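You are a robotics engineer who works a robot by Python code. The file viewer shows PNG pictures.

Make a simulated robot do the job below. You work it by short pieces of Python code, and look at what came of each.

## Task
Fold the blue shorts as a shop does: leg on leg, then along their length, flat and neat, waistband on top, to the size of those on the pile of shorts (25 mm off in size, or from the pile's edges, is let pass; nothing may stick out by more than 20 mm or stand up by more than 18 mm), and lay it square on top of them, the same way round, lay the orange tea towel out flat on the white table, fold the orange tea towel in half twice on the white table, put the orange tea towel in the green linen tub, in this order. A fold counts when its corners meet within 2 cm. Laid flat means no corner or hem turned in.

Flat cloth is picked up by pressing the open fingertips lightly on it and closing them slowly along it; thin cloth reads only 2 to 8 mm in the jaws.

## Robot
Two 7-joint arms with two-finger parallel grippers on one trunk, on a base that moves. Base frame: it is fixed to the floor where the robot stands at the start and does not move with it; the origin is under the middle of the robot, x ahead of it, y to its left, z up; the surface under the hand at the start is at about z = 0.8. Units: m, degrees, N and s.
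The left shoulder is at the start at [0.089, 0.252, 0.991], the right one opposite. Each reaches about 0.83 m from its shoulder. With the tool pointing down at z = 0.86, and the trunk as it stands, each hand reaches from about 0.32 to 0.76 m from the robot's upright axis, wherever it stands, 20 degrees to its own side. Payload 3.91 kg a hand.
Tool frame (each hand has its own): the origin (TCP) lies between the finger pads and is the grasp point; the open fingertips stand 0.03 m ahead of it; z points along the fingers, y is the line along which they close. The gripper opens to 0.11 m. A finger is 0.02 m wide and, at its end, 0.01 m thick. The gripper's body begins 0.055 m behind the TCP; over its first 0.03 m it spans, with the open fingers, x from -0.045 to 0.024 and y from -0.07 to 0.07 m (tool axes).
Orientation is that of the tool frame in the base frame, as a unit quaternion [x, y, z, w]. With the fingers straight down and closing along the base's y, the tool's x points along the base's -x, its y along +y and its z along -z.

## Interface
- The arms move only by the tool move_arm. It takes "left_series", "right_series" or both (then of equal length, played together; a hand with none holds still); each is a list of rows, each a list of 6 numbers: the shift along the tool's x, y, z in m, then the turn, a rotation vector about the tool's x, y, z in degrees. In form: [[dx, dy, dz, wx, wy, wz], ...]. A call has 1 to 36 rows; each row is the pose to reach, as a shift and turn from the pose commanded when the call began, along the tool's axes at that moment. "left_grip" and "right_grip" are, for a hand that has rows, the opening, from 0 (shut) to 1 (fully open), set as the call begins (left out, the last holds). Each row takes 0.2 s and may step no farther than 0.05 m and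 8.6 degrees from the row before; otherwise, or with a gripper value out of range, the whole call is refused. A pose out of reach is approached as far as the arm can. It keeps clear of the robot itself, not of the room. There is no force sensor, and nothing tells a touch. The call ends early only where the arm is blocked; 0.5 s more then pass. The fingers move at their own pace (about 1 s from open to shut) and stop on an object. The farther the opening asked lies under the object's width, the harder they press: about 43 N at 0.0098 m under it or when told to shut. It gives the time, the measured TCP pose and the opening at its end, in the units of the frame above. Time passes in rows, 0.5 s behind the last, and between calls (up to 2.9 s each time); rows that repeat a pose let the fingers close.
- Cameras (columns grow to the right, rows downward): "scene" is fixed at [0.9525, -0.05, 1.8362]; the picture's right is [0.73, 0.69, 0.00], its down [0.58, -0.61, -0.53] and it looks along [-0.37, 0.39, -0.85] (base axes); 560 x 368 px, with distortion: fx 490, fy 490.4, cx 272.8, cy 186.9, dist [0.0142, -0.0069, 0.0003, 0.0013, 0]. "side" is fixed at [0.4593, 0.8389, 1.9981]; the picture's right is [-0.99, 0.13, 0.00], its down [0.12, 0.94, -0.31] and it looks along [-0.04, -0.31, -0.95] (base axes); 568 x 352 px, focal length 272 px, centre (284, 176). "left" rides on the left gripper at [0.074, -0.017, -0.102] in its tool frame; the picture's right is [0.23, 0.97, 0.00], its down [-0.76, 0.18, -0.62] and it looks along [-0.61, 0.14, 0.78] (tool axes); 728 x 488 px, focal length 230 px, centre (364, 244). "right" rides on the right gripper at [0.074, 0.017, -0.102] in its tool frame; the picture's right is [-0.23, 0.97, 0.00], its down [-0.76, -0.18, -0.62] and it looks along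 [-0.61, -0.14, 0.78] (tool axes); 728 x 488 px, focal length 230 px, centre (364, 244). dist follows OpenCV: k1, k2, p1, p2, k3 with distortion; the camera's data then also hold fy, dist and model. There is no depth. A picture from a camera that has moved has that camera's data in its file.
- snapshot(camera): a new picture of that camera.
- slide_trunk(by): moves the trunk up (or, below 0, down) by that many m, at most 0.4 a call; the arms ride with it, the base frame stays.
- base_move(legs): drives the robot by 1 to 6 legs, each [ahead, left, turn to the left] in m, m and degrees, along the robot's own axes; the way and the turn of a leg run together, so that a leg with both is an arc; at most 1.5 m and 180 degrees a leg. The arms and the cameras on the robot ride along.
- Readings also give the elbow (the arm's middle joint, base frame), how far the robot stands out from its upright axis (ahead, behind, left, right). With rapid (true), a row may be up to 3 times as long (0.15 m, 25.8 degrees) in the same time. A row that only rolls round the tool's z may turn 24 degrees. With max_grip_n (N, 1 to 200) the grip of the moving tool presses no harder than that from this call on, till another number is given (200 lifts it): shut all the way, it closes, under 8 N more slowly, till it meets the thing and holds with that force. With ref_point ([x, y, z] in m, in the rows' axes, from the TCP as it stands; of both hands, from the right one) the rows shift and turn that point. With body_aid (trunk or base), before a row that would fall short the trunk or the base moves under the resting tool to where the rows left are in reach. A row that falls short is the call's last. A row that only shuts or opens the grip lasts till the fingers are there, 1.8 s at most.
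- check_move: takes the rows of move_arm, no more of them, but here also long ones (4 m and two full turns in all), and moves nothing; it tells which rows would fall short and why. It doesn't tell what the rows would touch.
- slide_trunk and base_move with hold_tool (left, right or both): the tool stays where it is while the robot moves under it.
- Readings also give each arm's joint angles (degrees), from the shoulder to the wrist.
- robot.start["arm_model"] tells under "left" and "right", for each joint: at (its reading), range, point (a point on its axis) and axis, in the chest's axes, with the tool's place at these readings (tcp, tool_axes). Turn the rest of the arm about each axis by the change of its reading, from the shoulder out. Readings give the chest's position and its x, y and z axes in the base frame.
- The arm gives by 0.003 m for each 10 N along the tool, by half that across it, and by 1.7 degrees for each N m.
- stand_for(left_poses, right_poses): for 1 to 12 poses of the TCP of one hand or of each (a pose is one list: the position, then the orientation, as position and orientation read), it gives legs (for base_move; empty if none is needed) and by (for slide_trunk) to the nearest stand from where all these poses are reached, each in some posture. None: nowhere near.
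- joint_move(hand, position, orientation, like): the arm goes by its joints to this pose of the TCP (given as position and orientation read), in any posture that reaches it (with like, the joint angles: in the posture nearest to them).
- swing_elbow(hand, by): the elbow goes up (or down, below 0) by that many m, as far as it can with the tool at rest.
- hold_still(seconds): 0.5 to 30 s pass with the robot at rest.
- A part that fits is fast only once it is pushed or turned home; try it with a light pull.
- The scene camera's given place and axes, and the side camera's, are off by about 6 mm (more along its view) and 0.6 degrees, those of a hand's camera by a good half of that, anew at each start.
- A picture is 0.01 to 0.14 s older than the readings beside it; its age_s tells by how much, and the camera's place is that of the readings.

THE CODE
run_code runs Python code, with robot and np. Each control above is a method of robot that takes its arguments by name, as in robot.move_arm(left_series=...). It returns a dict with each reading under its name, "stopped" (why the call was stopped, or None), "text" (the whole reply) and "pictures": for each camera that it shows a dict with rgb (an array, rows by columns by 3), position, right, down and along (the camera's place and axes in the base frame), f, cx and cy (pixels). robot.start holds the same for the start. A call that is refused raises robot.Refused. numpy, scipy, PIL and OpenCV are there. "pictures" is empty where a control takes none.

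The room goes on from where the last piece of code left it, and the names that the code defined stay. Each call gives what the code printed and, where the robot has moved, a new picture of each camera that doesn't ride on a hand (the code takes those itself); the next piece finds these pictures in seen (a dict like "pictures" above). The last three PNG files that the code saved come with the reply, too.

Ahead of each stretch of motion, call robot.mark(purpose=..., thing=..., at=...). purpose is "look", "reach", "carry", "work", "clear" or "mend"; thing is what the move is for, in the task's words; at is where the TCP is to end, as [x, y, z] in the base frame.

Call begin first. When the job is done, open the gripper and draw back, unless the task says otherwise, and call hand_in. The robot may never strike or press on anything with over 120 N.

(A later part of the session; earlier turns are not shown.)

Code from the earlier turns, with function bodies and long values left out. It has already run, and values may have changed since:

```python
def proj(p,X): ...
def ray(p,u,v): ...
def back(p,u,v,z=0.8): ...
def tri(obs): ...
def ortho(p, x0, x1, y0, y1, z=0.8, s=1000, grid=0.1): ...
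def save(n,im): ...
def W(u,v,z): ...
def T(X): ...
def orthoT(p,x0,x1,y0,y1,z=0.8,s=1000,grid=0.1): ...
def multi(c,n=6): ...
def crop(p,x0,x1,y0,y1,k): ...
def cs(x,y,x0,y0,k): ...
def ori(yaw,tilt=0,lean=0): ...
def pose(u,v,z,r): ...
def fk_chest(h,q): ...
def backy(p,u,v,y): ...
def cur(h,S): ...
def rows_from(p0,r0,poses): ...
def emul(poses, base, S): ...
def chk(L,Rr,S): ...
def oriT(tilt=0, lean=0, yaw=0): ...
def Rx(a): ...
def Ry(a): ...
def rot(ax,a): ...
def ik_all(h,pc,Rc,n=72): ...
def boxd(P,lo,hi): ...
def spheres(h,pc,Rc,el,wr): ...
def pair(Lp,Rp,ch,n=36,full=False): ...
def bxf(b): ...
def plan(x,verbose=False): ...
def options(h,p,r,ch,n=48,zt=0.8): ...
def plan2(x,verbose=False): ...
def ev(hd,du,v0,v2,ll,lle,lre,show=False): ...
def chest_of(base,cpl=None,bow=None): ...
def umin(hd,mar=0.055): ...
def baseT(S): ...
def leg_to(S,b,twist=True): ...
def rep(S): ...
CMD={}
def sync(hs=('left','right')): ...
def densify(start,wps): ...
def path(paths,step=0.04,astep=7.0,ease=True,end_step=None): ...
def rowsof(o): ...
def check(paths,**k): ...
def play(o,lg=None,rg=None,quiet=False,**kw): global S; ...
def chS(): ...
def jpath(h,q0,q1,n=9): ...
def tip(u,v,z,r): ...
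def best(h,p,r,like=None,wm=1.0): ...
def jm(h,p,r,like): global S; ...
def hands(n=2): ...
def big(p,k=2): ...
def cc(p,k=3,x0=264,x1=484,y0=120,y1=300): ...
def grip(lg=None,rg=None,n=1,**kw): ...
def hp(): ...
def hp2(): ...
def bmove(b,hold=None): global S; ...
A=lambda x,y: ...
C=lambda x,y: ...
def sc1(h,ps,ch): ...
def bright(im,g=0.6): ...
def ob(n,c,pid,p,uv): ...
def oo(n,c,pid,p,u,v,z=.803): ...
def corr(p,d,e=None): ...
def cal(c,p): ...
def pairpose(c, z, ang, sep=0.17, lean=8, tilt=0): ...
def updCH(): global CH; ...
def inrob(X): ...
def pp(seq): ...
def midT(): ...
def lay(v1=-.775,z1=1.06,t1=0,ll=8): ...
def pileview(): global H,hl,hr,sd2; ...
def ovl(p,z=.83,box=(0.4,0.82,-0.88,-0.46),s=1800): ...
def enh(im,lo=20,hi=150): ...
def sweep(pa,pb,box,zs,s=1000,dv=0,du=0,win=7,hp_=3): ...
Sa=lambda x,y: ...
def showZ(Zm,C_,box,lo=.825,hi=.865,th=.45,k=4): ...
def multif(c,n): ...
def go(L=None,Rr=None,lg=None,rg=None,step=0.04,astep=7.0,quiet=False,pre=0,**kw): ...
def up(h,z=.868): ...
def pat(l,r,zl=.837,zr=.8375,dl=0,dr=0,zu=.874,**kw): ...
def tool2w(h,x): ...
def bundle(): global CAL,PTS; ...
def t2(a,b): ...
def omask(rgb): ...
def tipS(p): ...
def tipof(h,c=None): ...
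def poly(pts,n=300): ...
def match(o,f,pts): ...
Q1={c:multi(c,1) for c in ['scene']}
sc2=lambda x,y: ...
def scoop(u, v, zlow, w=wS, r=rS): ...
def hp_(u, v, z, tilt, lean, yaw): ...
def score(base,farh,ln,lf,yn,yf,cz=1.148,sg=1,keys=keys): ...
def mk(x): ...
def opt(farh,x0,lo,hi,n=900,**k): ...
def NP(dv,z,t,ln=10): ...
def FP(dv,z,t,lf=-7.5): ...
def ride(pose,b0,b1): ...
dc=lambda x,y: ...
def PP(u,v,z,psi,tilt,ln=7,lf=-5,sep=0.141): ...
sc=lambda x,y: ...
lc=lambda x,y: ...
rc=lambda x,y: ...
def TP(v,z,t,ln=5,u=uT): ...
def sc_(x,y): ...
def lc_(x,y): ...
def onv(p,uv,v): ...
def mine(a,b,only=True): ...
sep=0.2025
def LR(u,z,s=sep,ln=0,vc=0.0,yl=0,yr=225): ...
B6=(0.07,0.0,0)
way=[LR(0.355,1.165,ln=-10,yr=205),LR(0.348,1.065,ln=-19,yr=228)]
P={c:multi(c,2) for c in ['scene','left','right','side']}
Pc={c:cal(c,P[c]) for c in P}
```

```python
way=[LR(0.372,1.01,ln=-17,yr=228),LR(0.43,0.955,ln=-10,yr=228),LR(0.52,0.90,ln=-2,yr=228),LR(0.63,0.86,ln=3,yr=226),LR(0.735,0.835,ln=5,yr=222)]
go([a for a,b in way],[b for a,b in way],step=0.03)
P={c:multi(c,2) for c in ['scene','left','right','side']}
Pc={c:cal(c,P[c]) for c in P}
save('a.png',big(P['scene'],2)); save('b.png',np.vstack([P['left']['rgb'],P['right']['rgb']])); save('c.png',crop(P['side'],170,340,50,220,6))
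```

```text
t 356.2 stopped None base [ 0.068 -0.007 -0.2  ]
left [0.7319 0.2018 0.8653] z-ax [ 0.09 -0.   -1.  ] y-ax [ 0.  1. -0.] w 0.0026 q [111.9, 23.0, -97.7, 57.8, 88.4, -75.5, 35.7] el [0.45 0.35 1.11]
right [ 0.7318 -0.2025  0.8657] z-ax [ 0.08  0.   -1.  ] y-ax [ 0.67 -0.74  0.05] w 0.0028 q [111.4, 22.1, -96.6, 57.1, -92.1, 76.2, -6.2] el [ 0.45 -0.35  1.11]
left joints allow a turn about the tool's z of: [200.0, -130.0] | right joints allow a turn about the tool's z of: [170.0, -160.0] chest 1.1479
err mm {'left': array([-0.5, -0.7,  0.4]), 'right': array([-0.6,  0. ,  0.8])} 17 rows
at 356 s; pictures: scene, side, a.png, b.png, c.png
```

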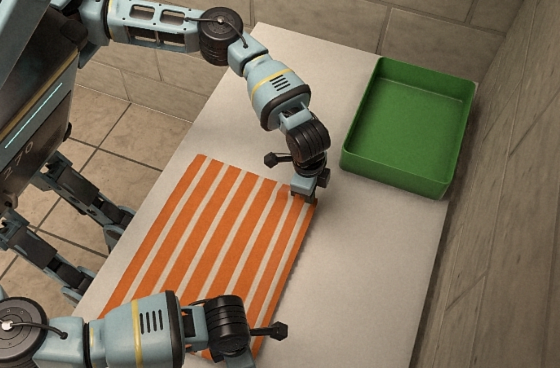

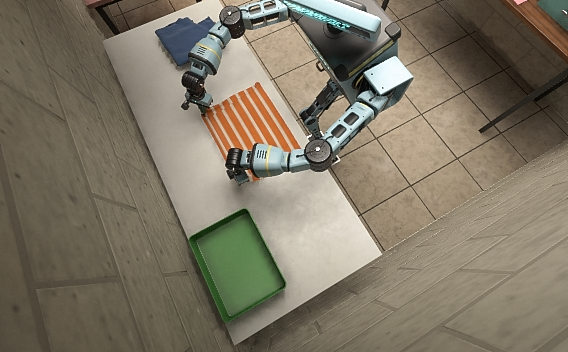

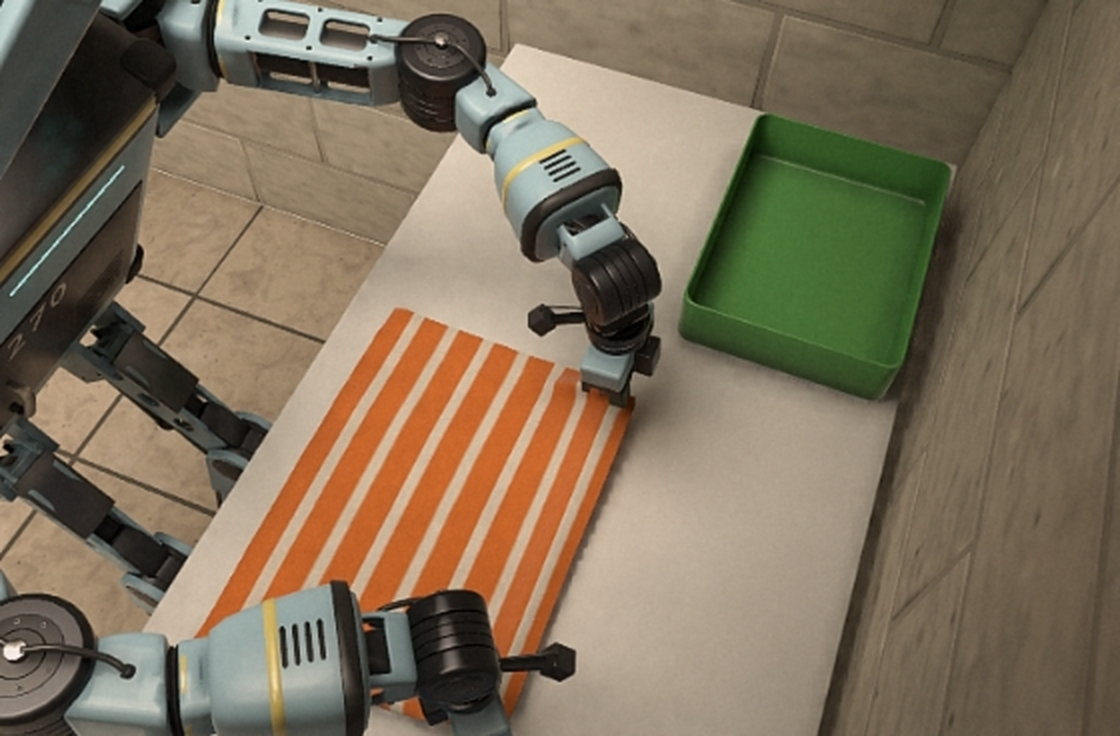

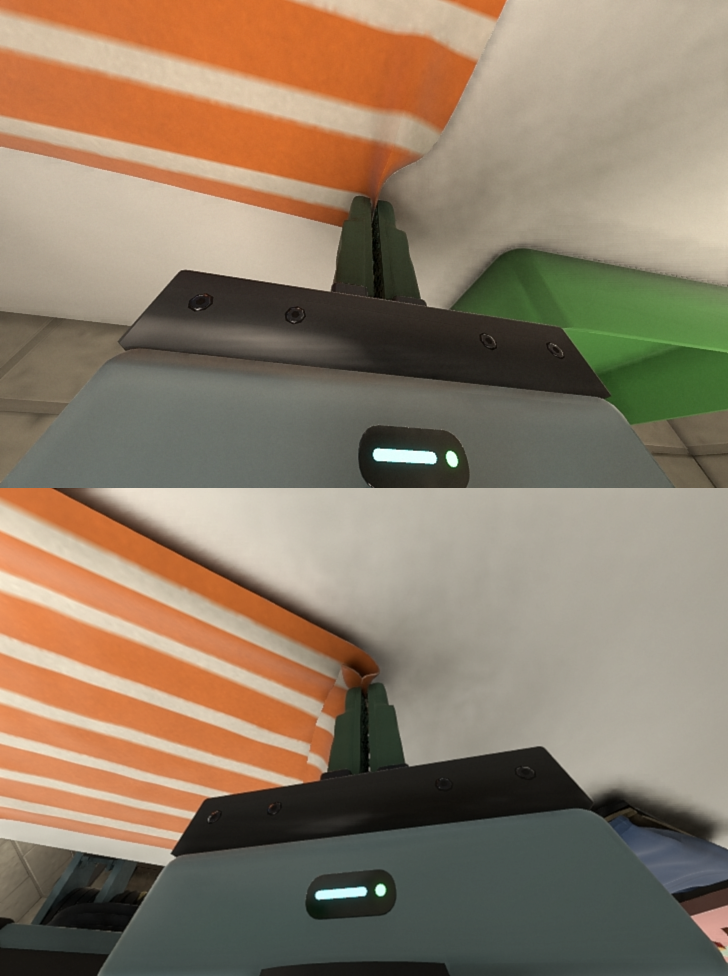

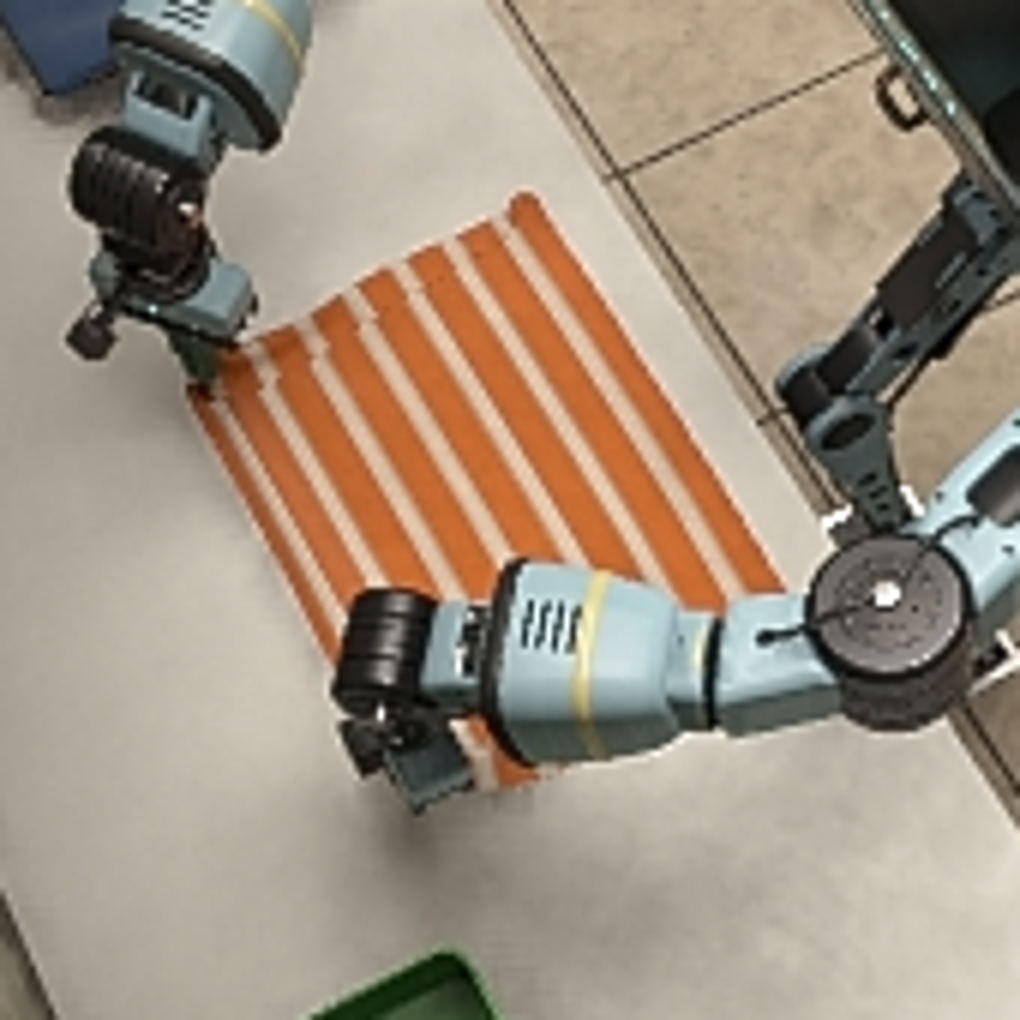

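```python
pd=cal('side',multi('side',24)); pr=cal('right',multi('right',4)); ps=cal('scene',multi('scene',8))
save('a.png',orthoT(pd,0.36,0.80,-0.32,-0.08,z=0.803,s=2600,grid=0.05)); save('b.png',crop(pr,260,420,130,320,6))
save('c.png',orthoT(ps,0.34,0.80,-0.32,0.32,z=0.802,s=1800,grid=0.05))
```

```text
at 356 s; pictures: a.png, b.png, c.png
```

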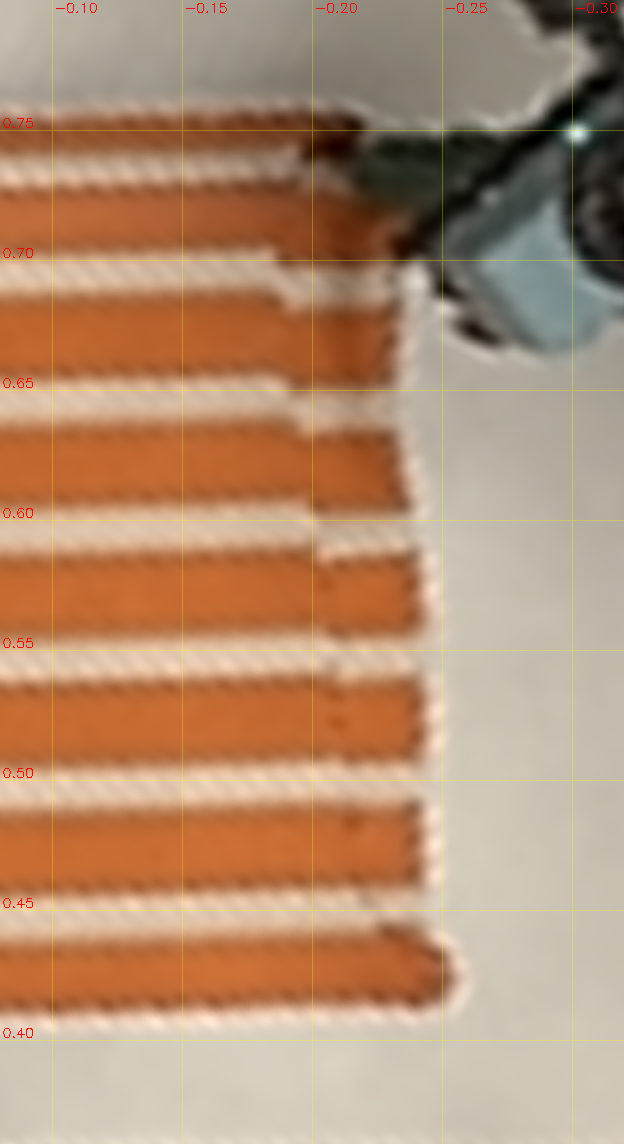

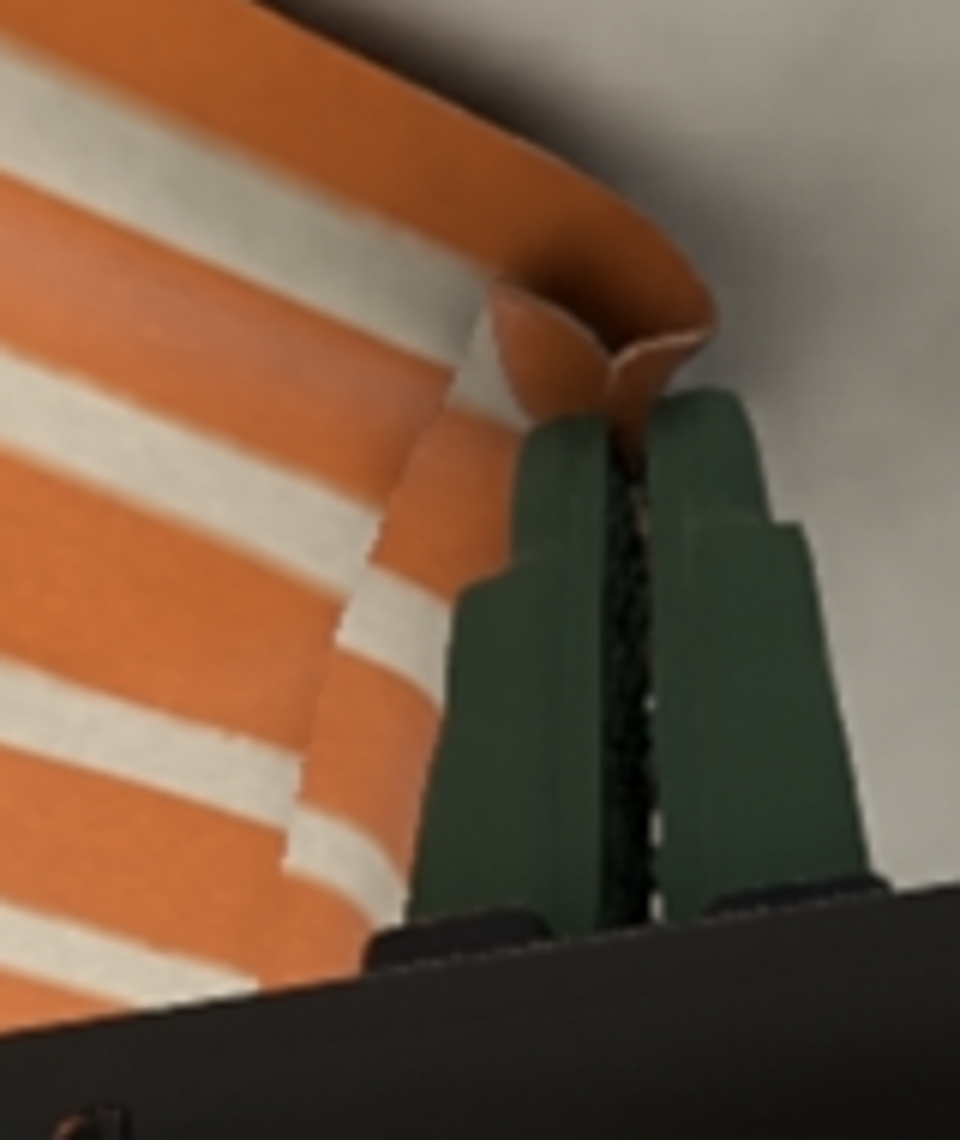

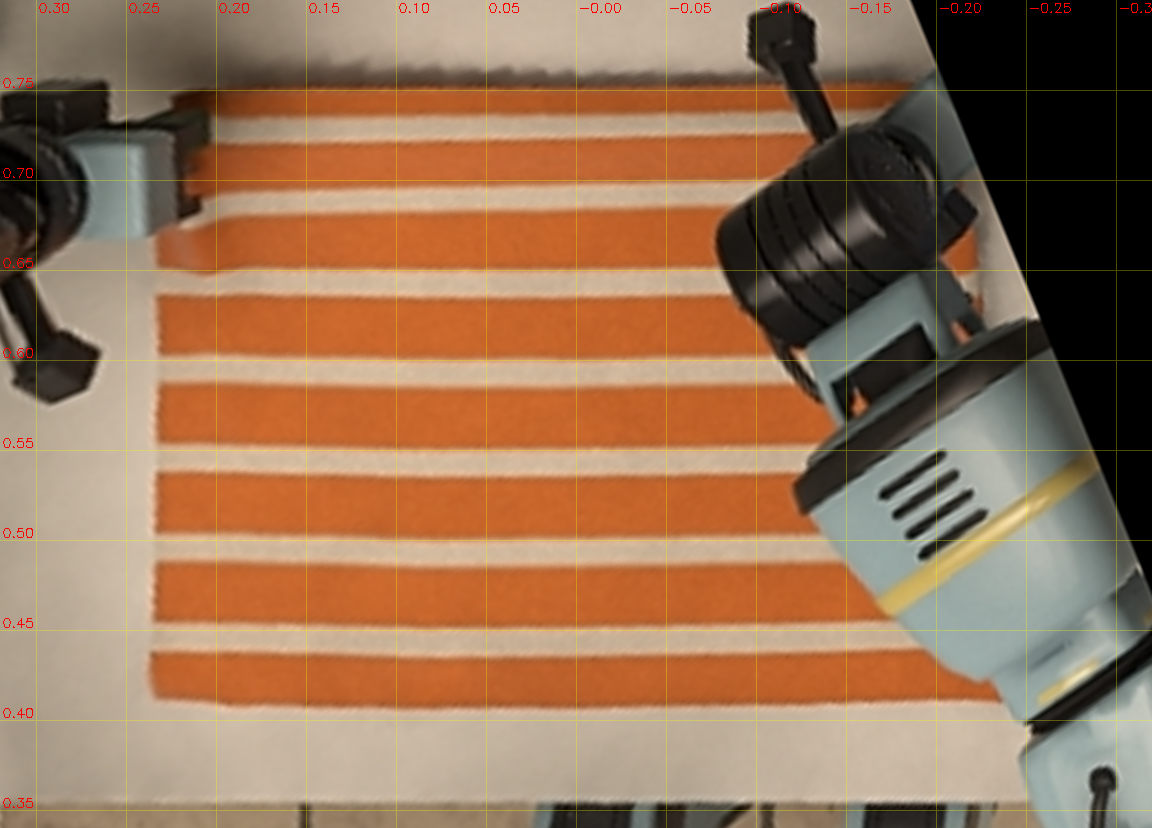

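```python
go([hp_(0.742,0.205,0.824,0,3,0),hp_(0.746,0.207,0.813,0,0,0)],[hp_(0.742,-0.207,0.826,0,3,205),hp_(0.746,-0.210,0.815,0,0,186)],step=0.02,quiet=True)
Q0=multi('right',1)
play({'right':[hp_(0.746,v,z,0,0,186) for v,z in [(-0.210,0.815),(-0.222,0.812),(-0.24,0.809),(-0.26,0.8075),(-0.28,0.8075),(-0.295,0.812),(-0.302,0.83),(-0.302,0.85)]]},rg=0.08)
P={c:multi(c,3) for c in ['scene','left','right']}; P['side']=multi('side',12)
Pc={c:cal(c,P[c]) for c in P}
save('a.png',np.vstack([Q0['rgb'],P['right']['rgb']])); save('c.png',orthoT(Pc['side'],0.36,0.80,-0.34,0.0,z=0.803,s=2400,grid=0.05))
```

```text
t 360.2 stopped None base [ 0.068 -0.007 -0.2  ]
left [0.7452 0.2063 0.8436] z-ax [ 0.  0. -1.] y-ax [-0.  1.  0.] w 0.0025 q [108.9, 15.4, -96.3, 40.3, 91.4, -78.8, 25.4] el [0.46 0.31 1.09]
right [ 0.746  -0.3024  0.8809] z-ax [-0. -0. -1.] y-ax [ 0.11 -0.99  0.  ] w 0.0092 q [111.7, 24.7, -94.1, 42.6, -88.7, 82.6, 11.8] el [ 0.45 -0.37  1.11]
right joints allow a turn about the tool's z of: [160.0, -180.0] chest 1.1479
err mm {'right': array([-0. , -0.4,  0.9])} 8 rows
at 360 s; pictures: scene, side, a.png, c.png
```

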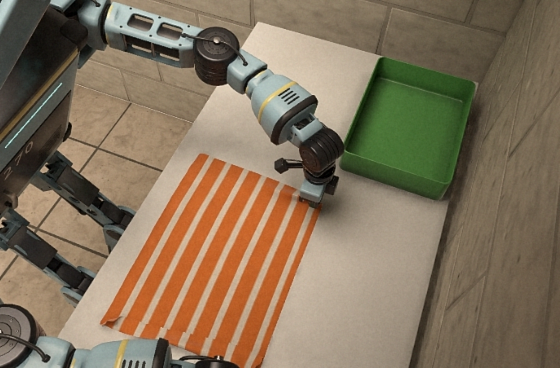

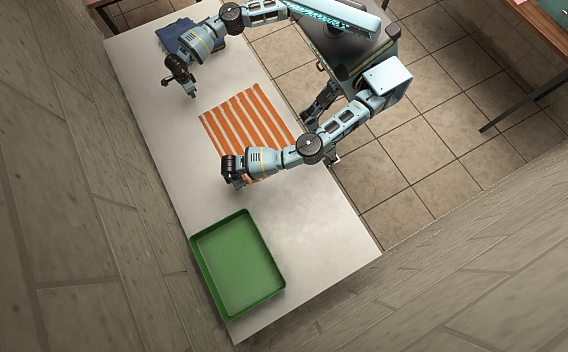

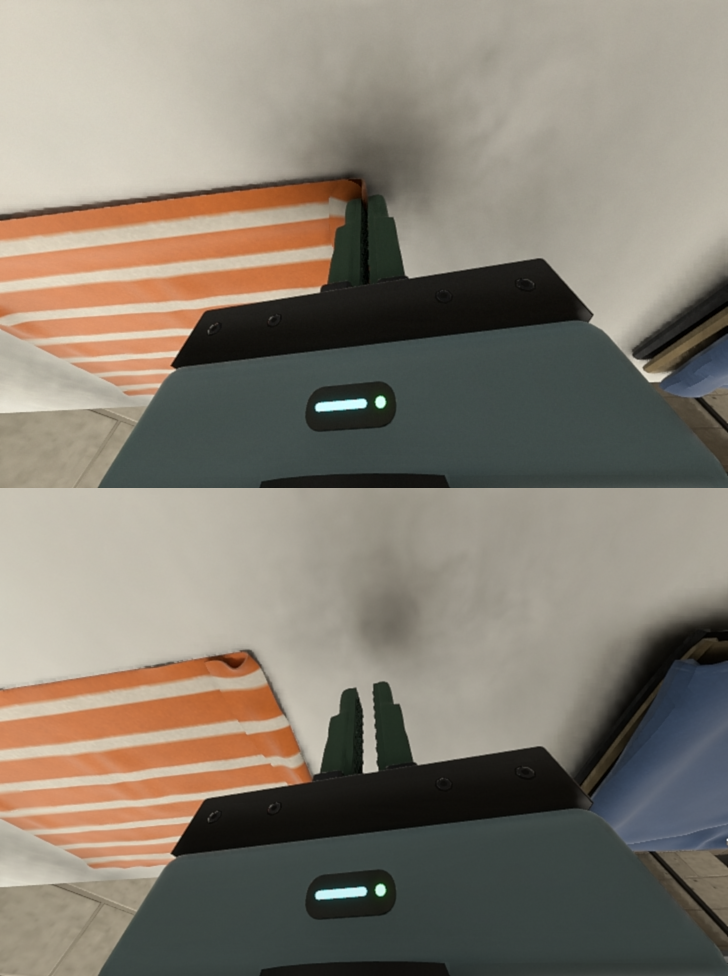

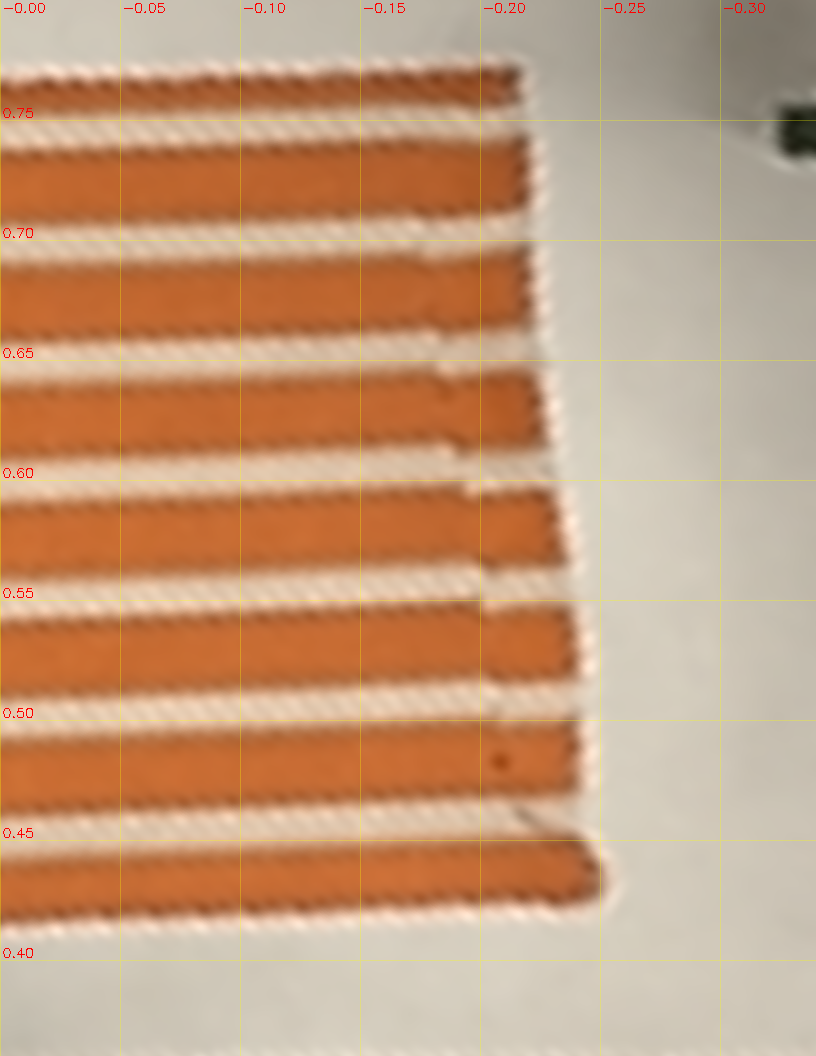

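```python
pr=cal('right',multi('right',6)); ps=cal('scene',multi('scene',12))
save('a.png',crop(pr,170,370,140,320,6)); save('b.png',orthoT(pr,0.58,0.80,-0.30,-0.10,z=0.805,s=5000,grid=0.02)); save('c.png',crop(ps,90,280,290,368,6))
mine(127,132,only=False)
```

```text
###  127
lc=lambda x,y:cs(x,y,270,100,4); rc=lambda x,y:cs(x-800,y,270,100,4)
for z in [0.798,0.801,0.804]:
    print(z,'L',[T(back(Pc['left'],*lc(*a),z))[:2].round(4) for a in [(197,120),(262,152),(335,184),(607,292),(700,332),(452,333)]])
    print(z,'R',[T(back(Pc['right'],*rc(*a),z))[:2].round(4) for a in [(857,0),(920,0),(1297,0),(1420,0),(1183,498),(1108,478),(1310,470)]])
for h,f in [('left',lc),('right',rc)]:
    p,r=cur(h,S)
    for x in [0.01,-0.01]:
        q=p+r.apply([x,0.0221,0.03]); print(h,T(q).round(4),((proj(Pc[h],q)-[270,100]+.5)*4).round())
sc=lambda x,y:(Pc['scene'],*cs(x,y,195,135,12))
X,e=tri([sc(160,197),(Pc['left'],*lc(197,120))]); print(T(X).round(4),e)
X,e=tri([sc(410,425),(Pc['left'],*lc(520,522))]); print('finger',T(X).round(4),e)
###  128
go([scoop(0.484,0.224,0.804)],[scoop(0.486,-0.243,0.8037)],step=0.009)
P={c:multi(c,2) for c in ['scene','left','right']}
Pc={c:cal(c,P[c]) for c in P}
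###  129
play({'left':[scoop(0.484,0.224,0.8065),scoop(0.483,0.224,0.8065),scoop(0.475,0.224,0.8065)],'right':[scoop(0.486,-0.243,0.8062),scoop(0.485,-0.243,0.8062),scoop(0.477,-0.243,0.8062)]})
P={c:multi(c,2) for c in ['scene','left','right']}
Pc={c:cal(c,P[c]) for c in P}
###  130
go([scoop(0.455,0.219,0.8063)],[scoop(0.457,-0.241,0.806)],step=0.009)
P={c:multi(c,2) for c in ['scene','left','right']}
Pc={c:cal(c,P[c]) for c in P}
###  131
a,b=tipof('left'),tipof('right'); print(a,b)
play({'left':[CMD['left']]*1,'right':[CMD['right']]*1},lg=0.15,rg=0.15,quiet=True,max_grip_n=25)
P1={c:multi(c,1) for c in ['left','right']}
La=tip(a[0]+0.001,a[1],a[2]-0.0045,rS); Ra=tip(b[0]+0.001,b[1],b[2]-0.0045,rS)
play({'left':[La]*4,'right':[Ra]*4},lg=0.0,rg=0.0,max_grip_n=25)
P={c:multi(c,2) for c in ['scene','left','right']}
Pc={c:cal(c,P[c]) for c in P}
at 360 s; pictures: a.png, b.png, c.png
```

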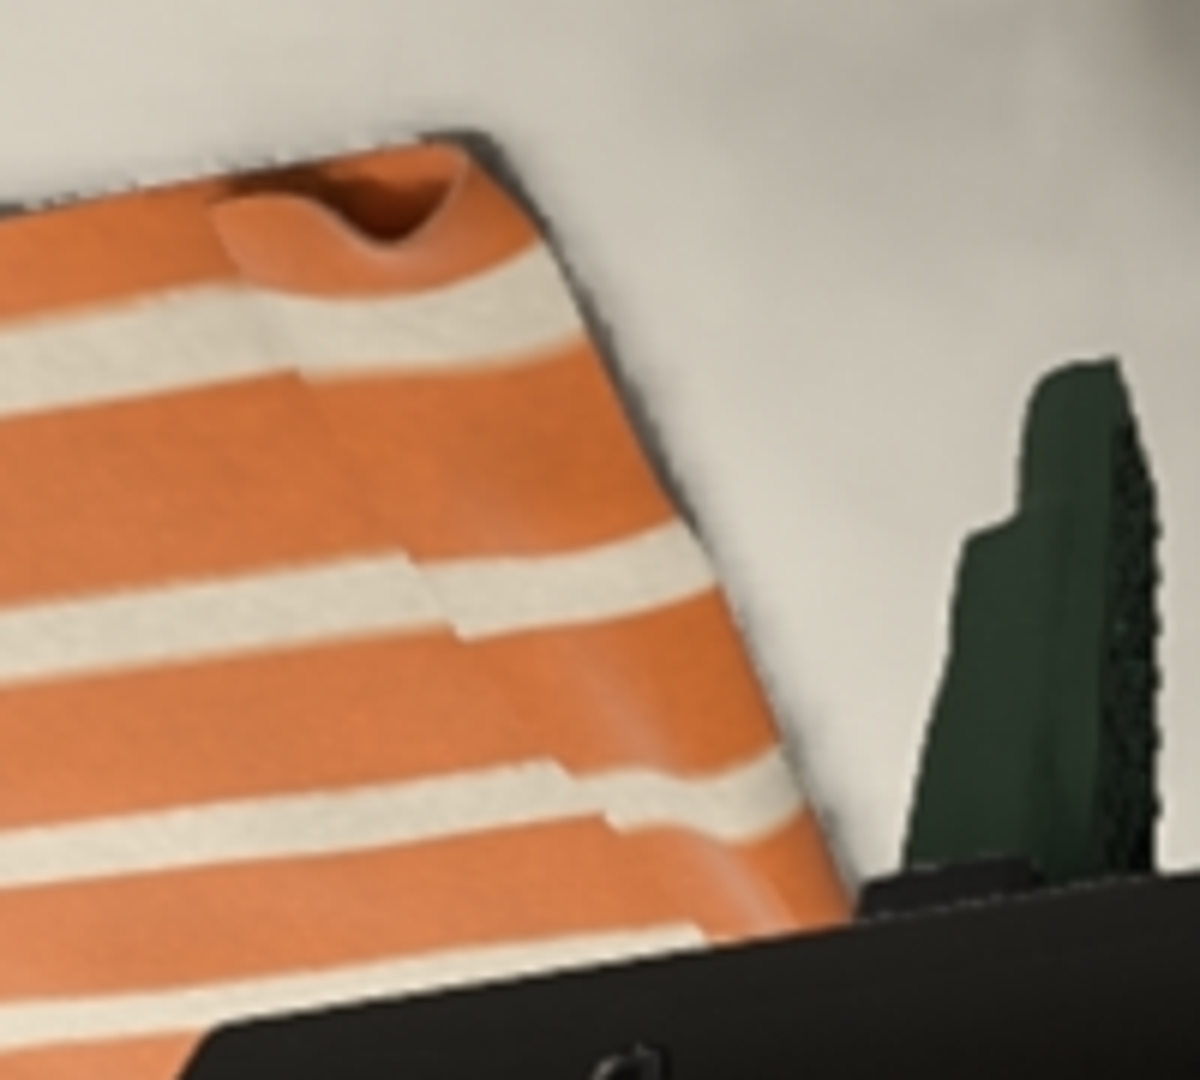

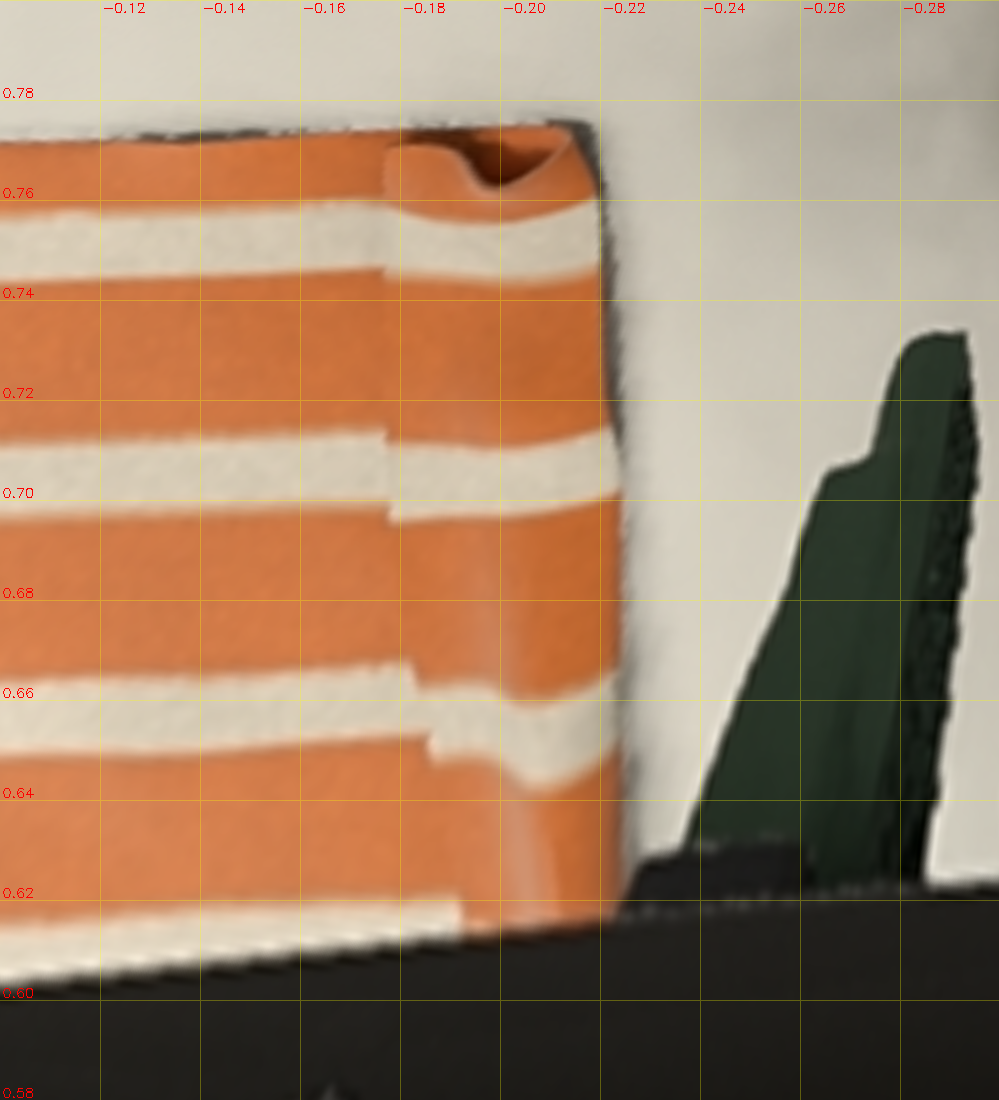

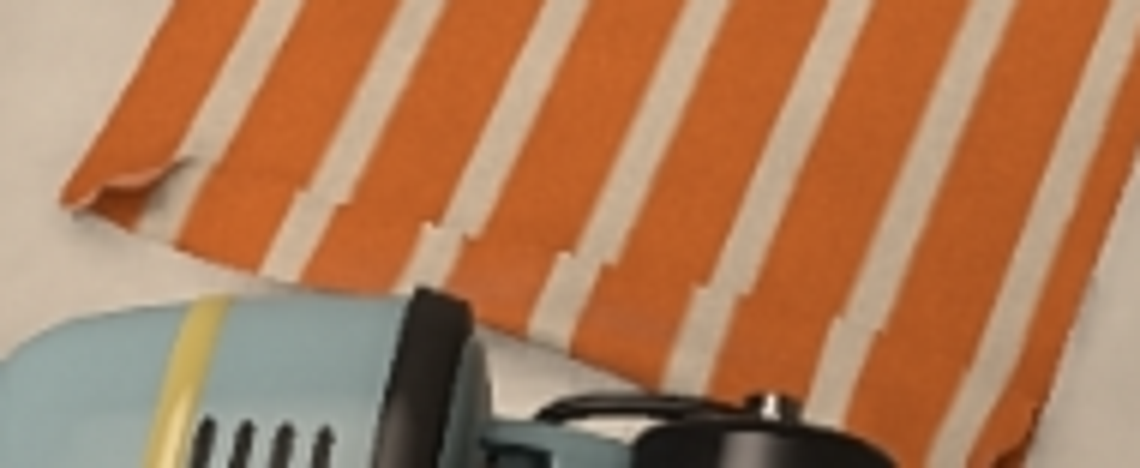

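```python
rS2=hp_(0,0,0,30,0,181)[1]
def scp(u,v,zlow,w=0.044,r=rS2):
    y=T(r.apply([0,1,0])); y=y if y[1]<0 else -y   # from the inner finger to the outer
    c=np.array([u,v,zlow+0.01*y[2]]); return tip(*(c+y*w/2),r)
print(tipof('right',scp(0.757,-0.165,0.8025)), pair(CMD['left'],scp(0.757,-0.165,0.8025),chS(),full=True))
robot.mark(purpose='mend',thing='orange tea towel',at=list(scp(0.757,-0.22,0.805)[0]))
go(None,[hp_(0.752,-0.235,0.86,14,0,183),scp(0.757,-0.163,0.822),scp(0.757,-0.165,0.8022)],rg=0.4,step=0.025,astep=7)
Q0=multi('right',2)
go(None,[scp(0.757,-0.192,0.8022)],step=0.009)
Q1=multi('right',2); ps=multi('scene',4)
save('a.png',np.hstack([crop(Q0,270,450,110,290,4),crop(Q1,270,450,110,290,4)]))
```

```text
[ 0.75738395 -0.18404966  0.81849756] (np.float64(-0.03539357541015553), array([ 122.,  -15.,  146.,   39., -140.,  -64.,   -9.]), array([ 109.,  -21.,  130.,   13., -160.,  -82., -164.]), array([0.46, 0.18, 1.15]), array([ 0.45, -0.16,  1.08]))
Traceback (most recent call last):
  File "code204", line 7, in <module>
    go(None,[hp_(0.752,-0.235,0.86,14,0,183),scp(0.757,-0.163,0.822),scp(0.757,-0.165,0.8022)],rg=0.4,step=0.025,astep=7)
    ~~^^^^^^^^^^^^^^^^^^^^^^^^^^^^^^^^^^^^^^^^^^^^^^^^^^^^^^^^^^^^^^^^^^^^^^^^^^^^^^^^^^^^^^^^^^^^^^^^^^^^^^^^^^^^^^^^^^^
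  File "code73", line 9, in go
    if 'every row' not in txt: raise RuntimeError('not moved: '+txt)
                               ^^^^^^^^^^^^^^^^^^^^^^^^^^^^^^^^^^^^^
RuntimeError: not moved: right hand would fall short: row 6, 7, 8 (row 6: the arm is stretched; short by 0.017 m and 4.0 degrees; the last pose is in reach with the trunk moved by -0.1 m; with body_aid the robot looks for a place from which the rows are in reach)
at 360 s; pictures: scene, side
```

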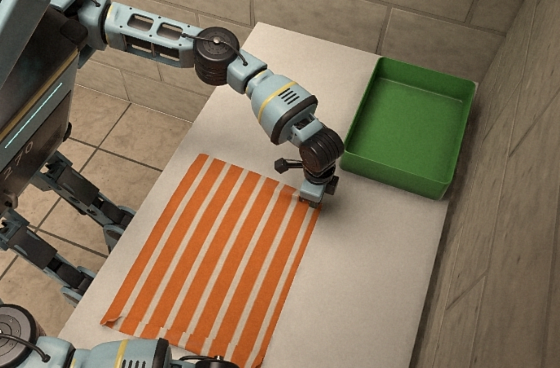

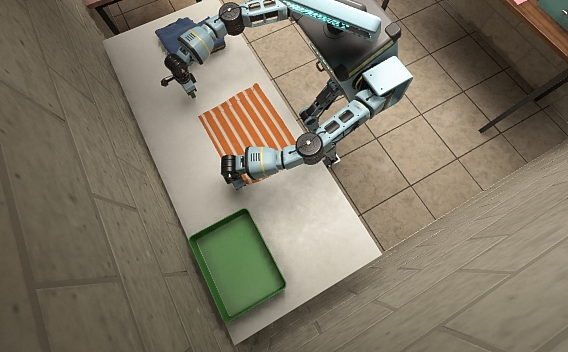

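```python
uS=0.702
print(pair(CMD['left'],scp(uS,-0.165,0.8025),chS(),full=True))
robot.mark(purpose='mend',thing='orange tea towel',at=list(scp(uS,-0.22,0.805)[0]))
go(None,[hp_(0.72,-0.235,0.86,14,0,183),scp(uS,-0.163,0.822),scp(uS,-0.165,0.8022)],rg=0.4,step=0.025,astep=7)
Q0=multi('right',2)
go(None,[scp(uS,-0.192,0.8022)],step=0.009)
Q1=multi('right',2); ps=multi('scene',4)
save('a.png',np.hstack([crop(Q0,270,450,70,290,4),crop(Q1,270,450,70,290,4)]))
```

```text
(np.float64(0.04424824858268628), array([  88.,   -8.,   12.,   39.,  -14., -100.,   -1.]), array([ 106.,    5.,  -95.,   47.,   64.,  -99., -138.]), array([0.44, 0.21, 1.01]), array([ 0.46, -0.26,  1.07]))
t 362.8 stopped None base [ 0.068 -0.007 -0.2  ]
left [0.7451 0.2064 0.8436] z-ax [ 0.  0. -1.] y-ax [-0.  1.  0.] w 0.0025 q [108.7, 15.2, -96.3, 40.1, 91.4, -78.7, 25.2] el [0.46 0.31 1.09]
right [ 0.7014 -0.1691  0.845 ] z-ax [ 0.   -0.5  -0.87] y-ax [ 0.02 -0.87  0.5 ] w 0.0442 q [111.6, 4.0, -110.1, 47.4, -101.0, 92.5, 44.4] el [ 0.47 -0.25  1.1 ]
right joints allow a turn about the tool's z of: [130.0, -210.0] chest 1.1488
err mm {'right': array([-1. , -0.1,  0.8])} 8 rows
t 363.9 stopped None base [ 0.068 -0.007 -0.2  ]
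left [0.7452 0.2063 0.8437] z-ax [ 0.  0. -1.] y-ax [-0.  1.  0.] w 0.0025 q [108.7, 15.2, -96.3, 40.1, 91.4, -78.7, 25.2] el [0.46 0.31 1.09]
right [ 0.7016 -0.1957  0.845 ] z-ax [ 0.   -0.5  -0.87] y-ax [ 0.02 -0.87  0.5 ] w 0.0442 q [112.2, 8.2, -110.4, 51.3, -101.5, 91.7, 44.3] el [ 0.46 -0.28  1.11]
right joints allow a turn about the tool's z of: [130.0, -210.0] chest 1.1488
err mm {'right': array([-0.8,  0.3,  0.8])} 4 rows
at 364 s; pictures: scene, side, a.png
```

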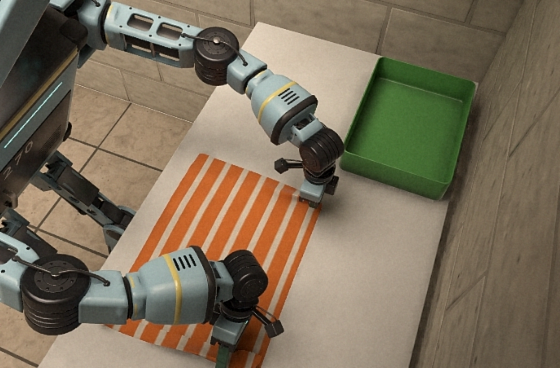

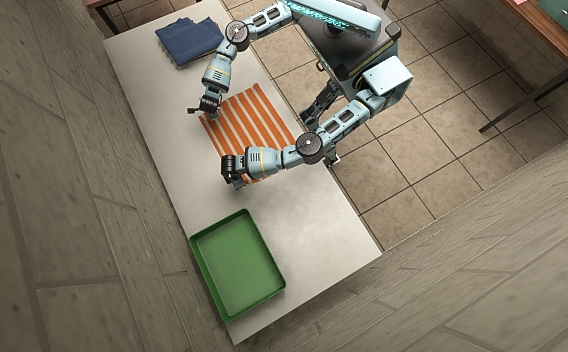

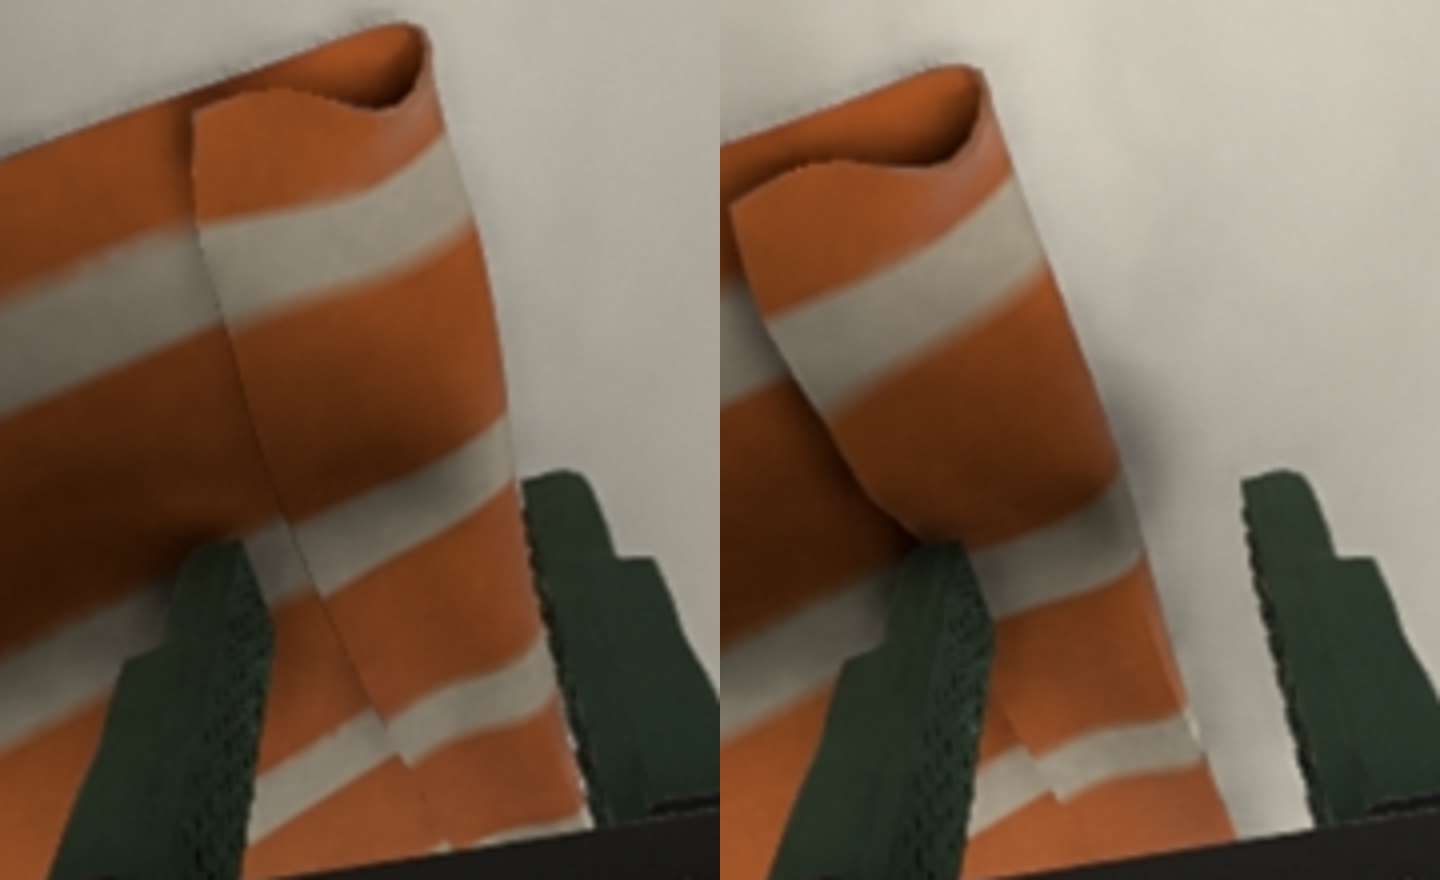

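```python
play({'right':[scp(uS,-0.192,0.8045),scp(uS,-0.194,0.8045),scp(uS,-0.202,0.8045),scp(uS,-0.211,0.8045),scp(uS,-0.219,0.8045),scp(uS,-0.224,0.8045)]})
Q1=multi('right',2); ps=multi('scene',4)
save('a.png',crop(Q1,230,470,70,290,4)); save('b.png',crop(ps,90,290,270,368,6))
```

```text
t 365.6 stopped None base [ 0.068 -0.007 -0.2  ]
left [0.7452 0.2063 0.8436] z-ax [ 0.  0. -1.] y-ax [-0.  1.  0.] w 0.0025 q [108.7, 15.2, -96.3, 40.1, 91.4, -78.7, 25.2] el [0.46 0.31 1.09]
right [ 0.7021 -0.2282  0.8474] z-ax [ 0.   -0.5  -0.87] y-ax [ 0.02 -0.87  0.5 ] w 0.0442 q [113.1, 12.9, -110.8, 55.0, -102.2, 90.9, 43.5] el [ 0.46 -0.3   1.11]
right joints allow a turn about the tool's z of: [130.0, -210.0] chest 1.1488
err mm {'right': array([-0.3, -0.2,  0.9])} 6 rows
at 366 s; pictures: scene, side, a.png, b.png
```

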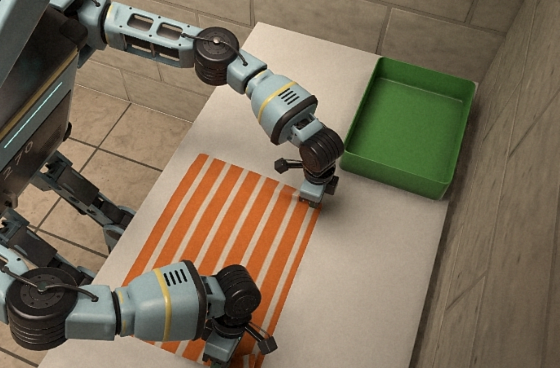

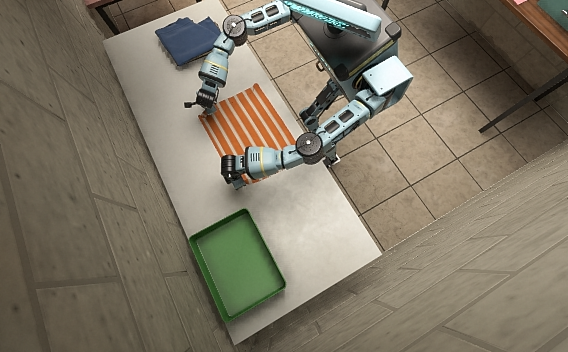

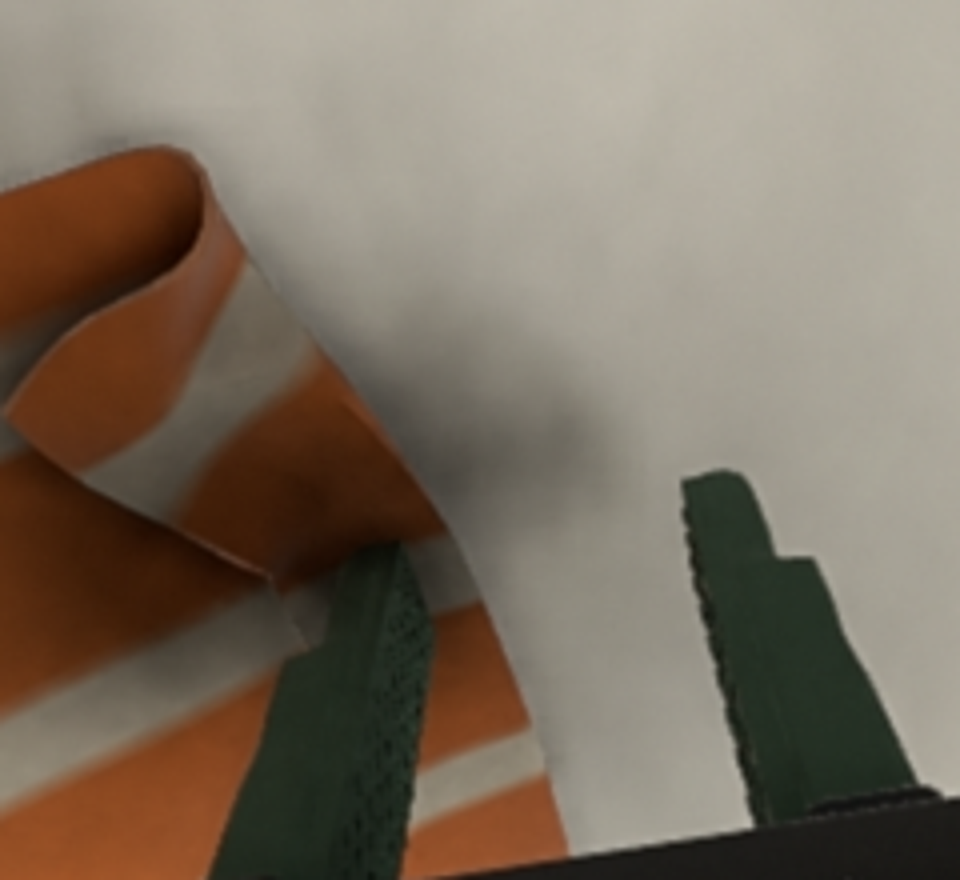

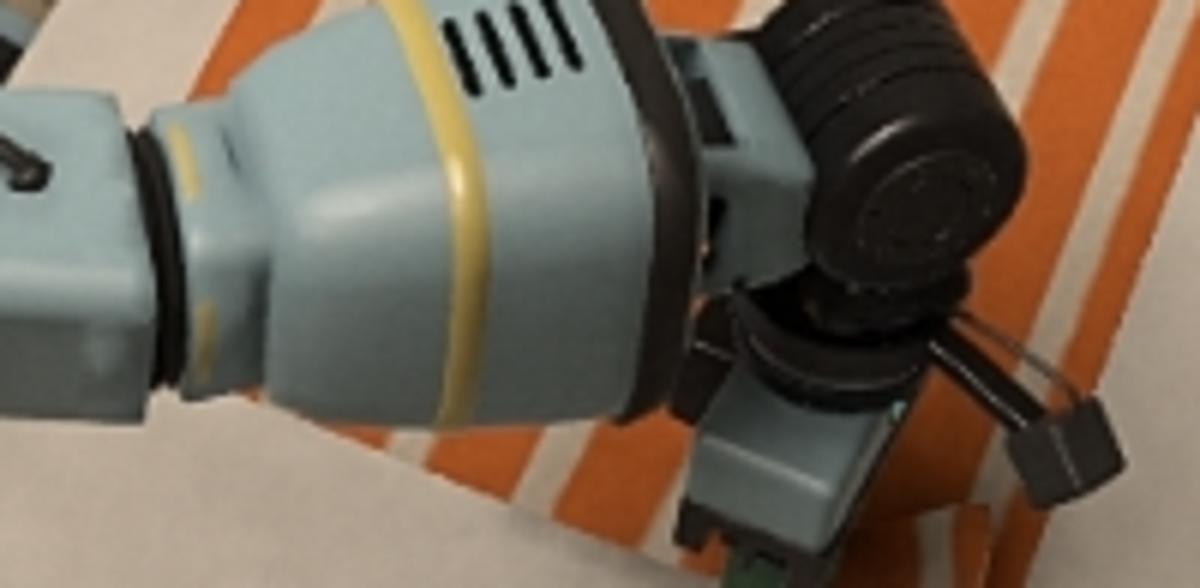

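```python
play({'right':[scp(uS,-0.231,0.8037),scp(uS+.001,-0.241,0.8033),scp(uS+.002,-0.252,0.803),scp(uS+.003,-0.263,0.803),scp(uS+.004,-0.274,0.803),scp(uS+.005,-0.284,0.805),scp(uS+.005,-0.288,0.818),scp(uS+.005,-0.283,0.84)]})
P={c:multi(c,3) for c in ['scene','right']}; P['side']=multi('side',12)
Pc={c:cal(c,P[c]) for c in P}
save('a.png',crop(P['right'],130,470,60,320,4)); save('b.png',crop(P['scene'],90,290,270,368,6)); save('c.png',orthoT(Pc['side'],0.36,0.80,-0.34,0.0,z=0.803,s=2400,grid=0.05))
```

```text
t 367.8 stopped None base [ 0.068 -0.007 -0.2  ]
left [0.7452 0.2066 0.8435] z-ax [ 0.  0. -1.] y-ax [-0.  1.  0.] w 0.0025 q [108.7, 15.2, -96.3, 40.1, 91.4, -78.7, 25.2] el [0.46 0.31 1.09]
right [ 0.7072 -0.2872  0.8828] z-ax [ 0.   -0.5  -0.87] y-ax [ 0.02 -0.87  0.5 ] w 0.0442 q [117.1, 21.0, -110.4, 60.1, -102.5, 91.7, 39.5] el [ 0.45 -0.35  1.13]
right joints allow a turn about the tool's z of: [130.0, -210.0] chest 1.1488
err mm {'right': array([-0.2, -0.1,  0.8])} 8 rows
at 368 s; pictures: scene, side, a.png, b.png, c.png
```

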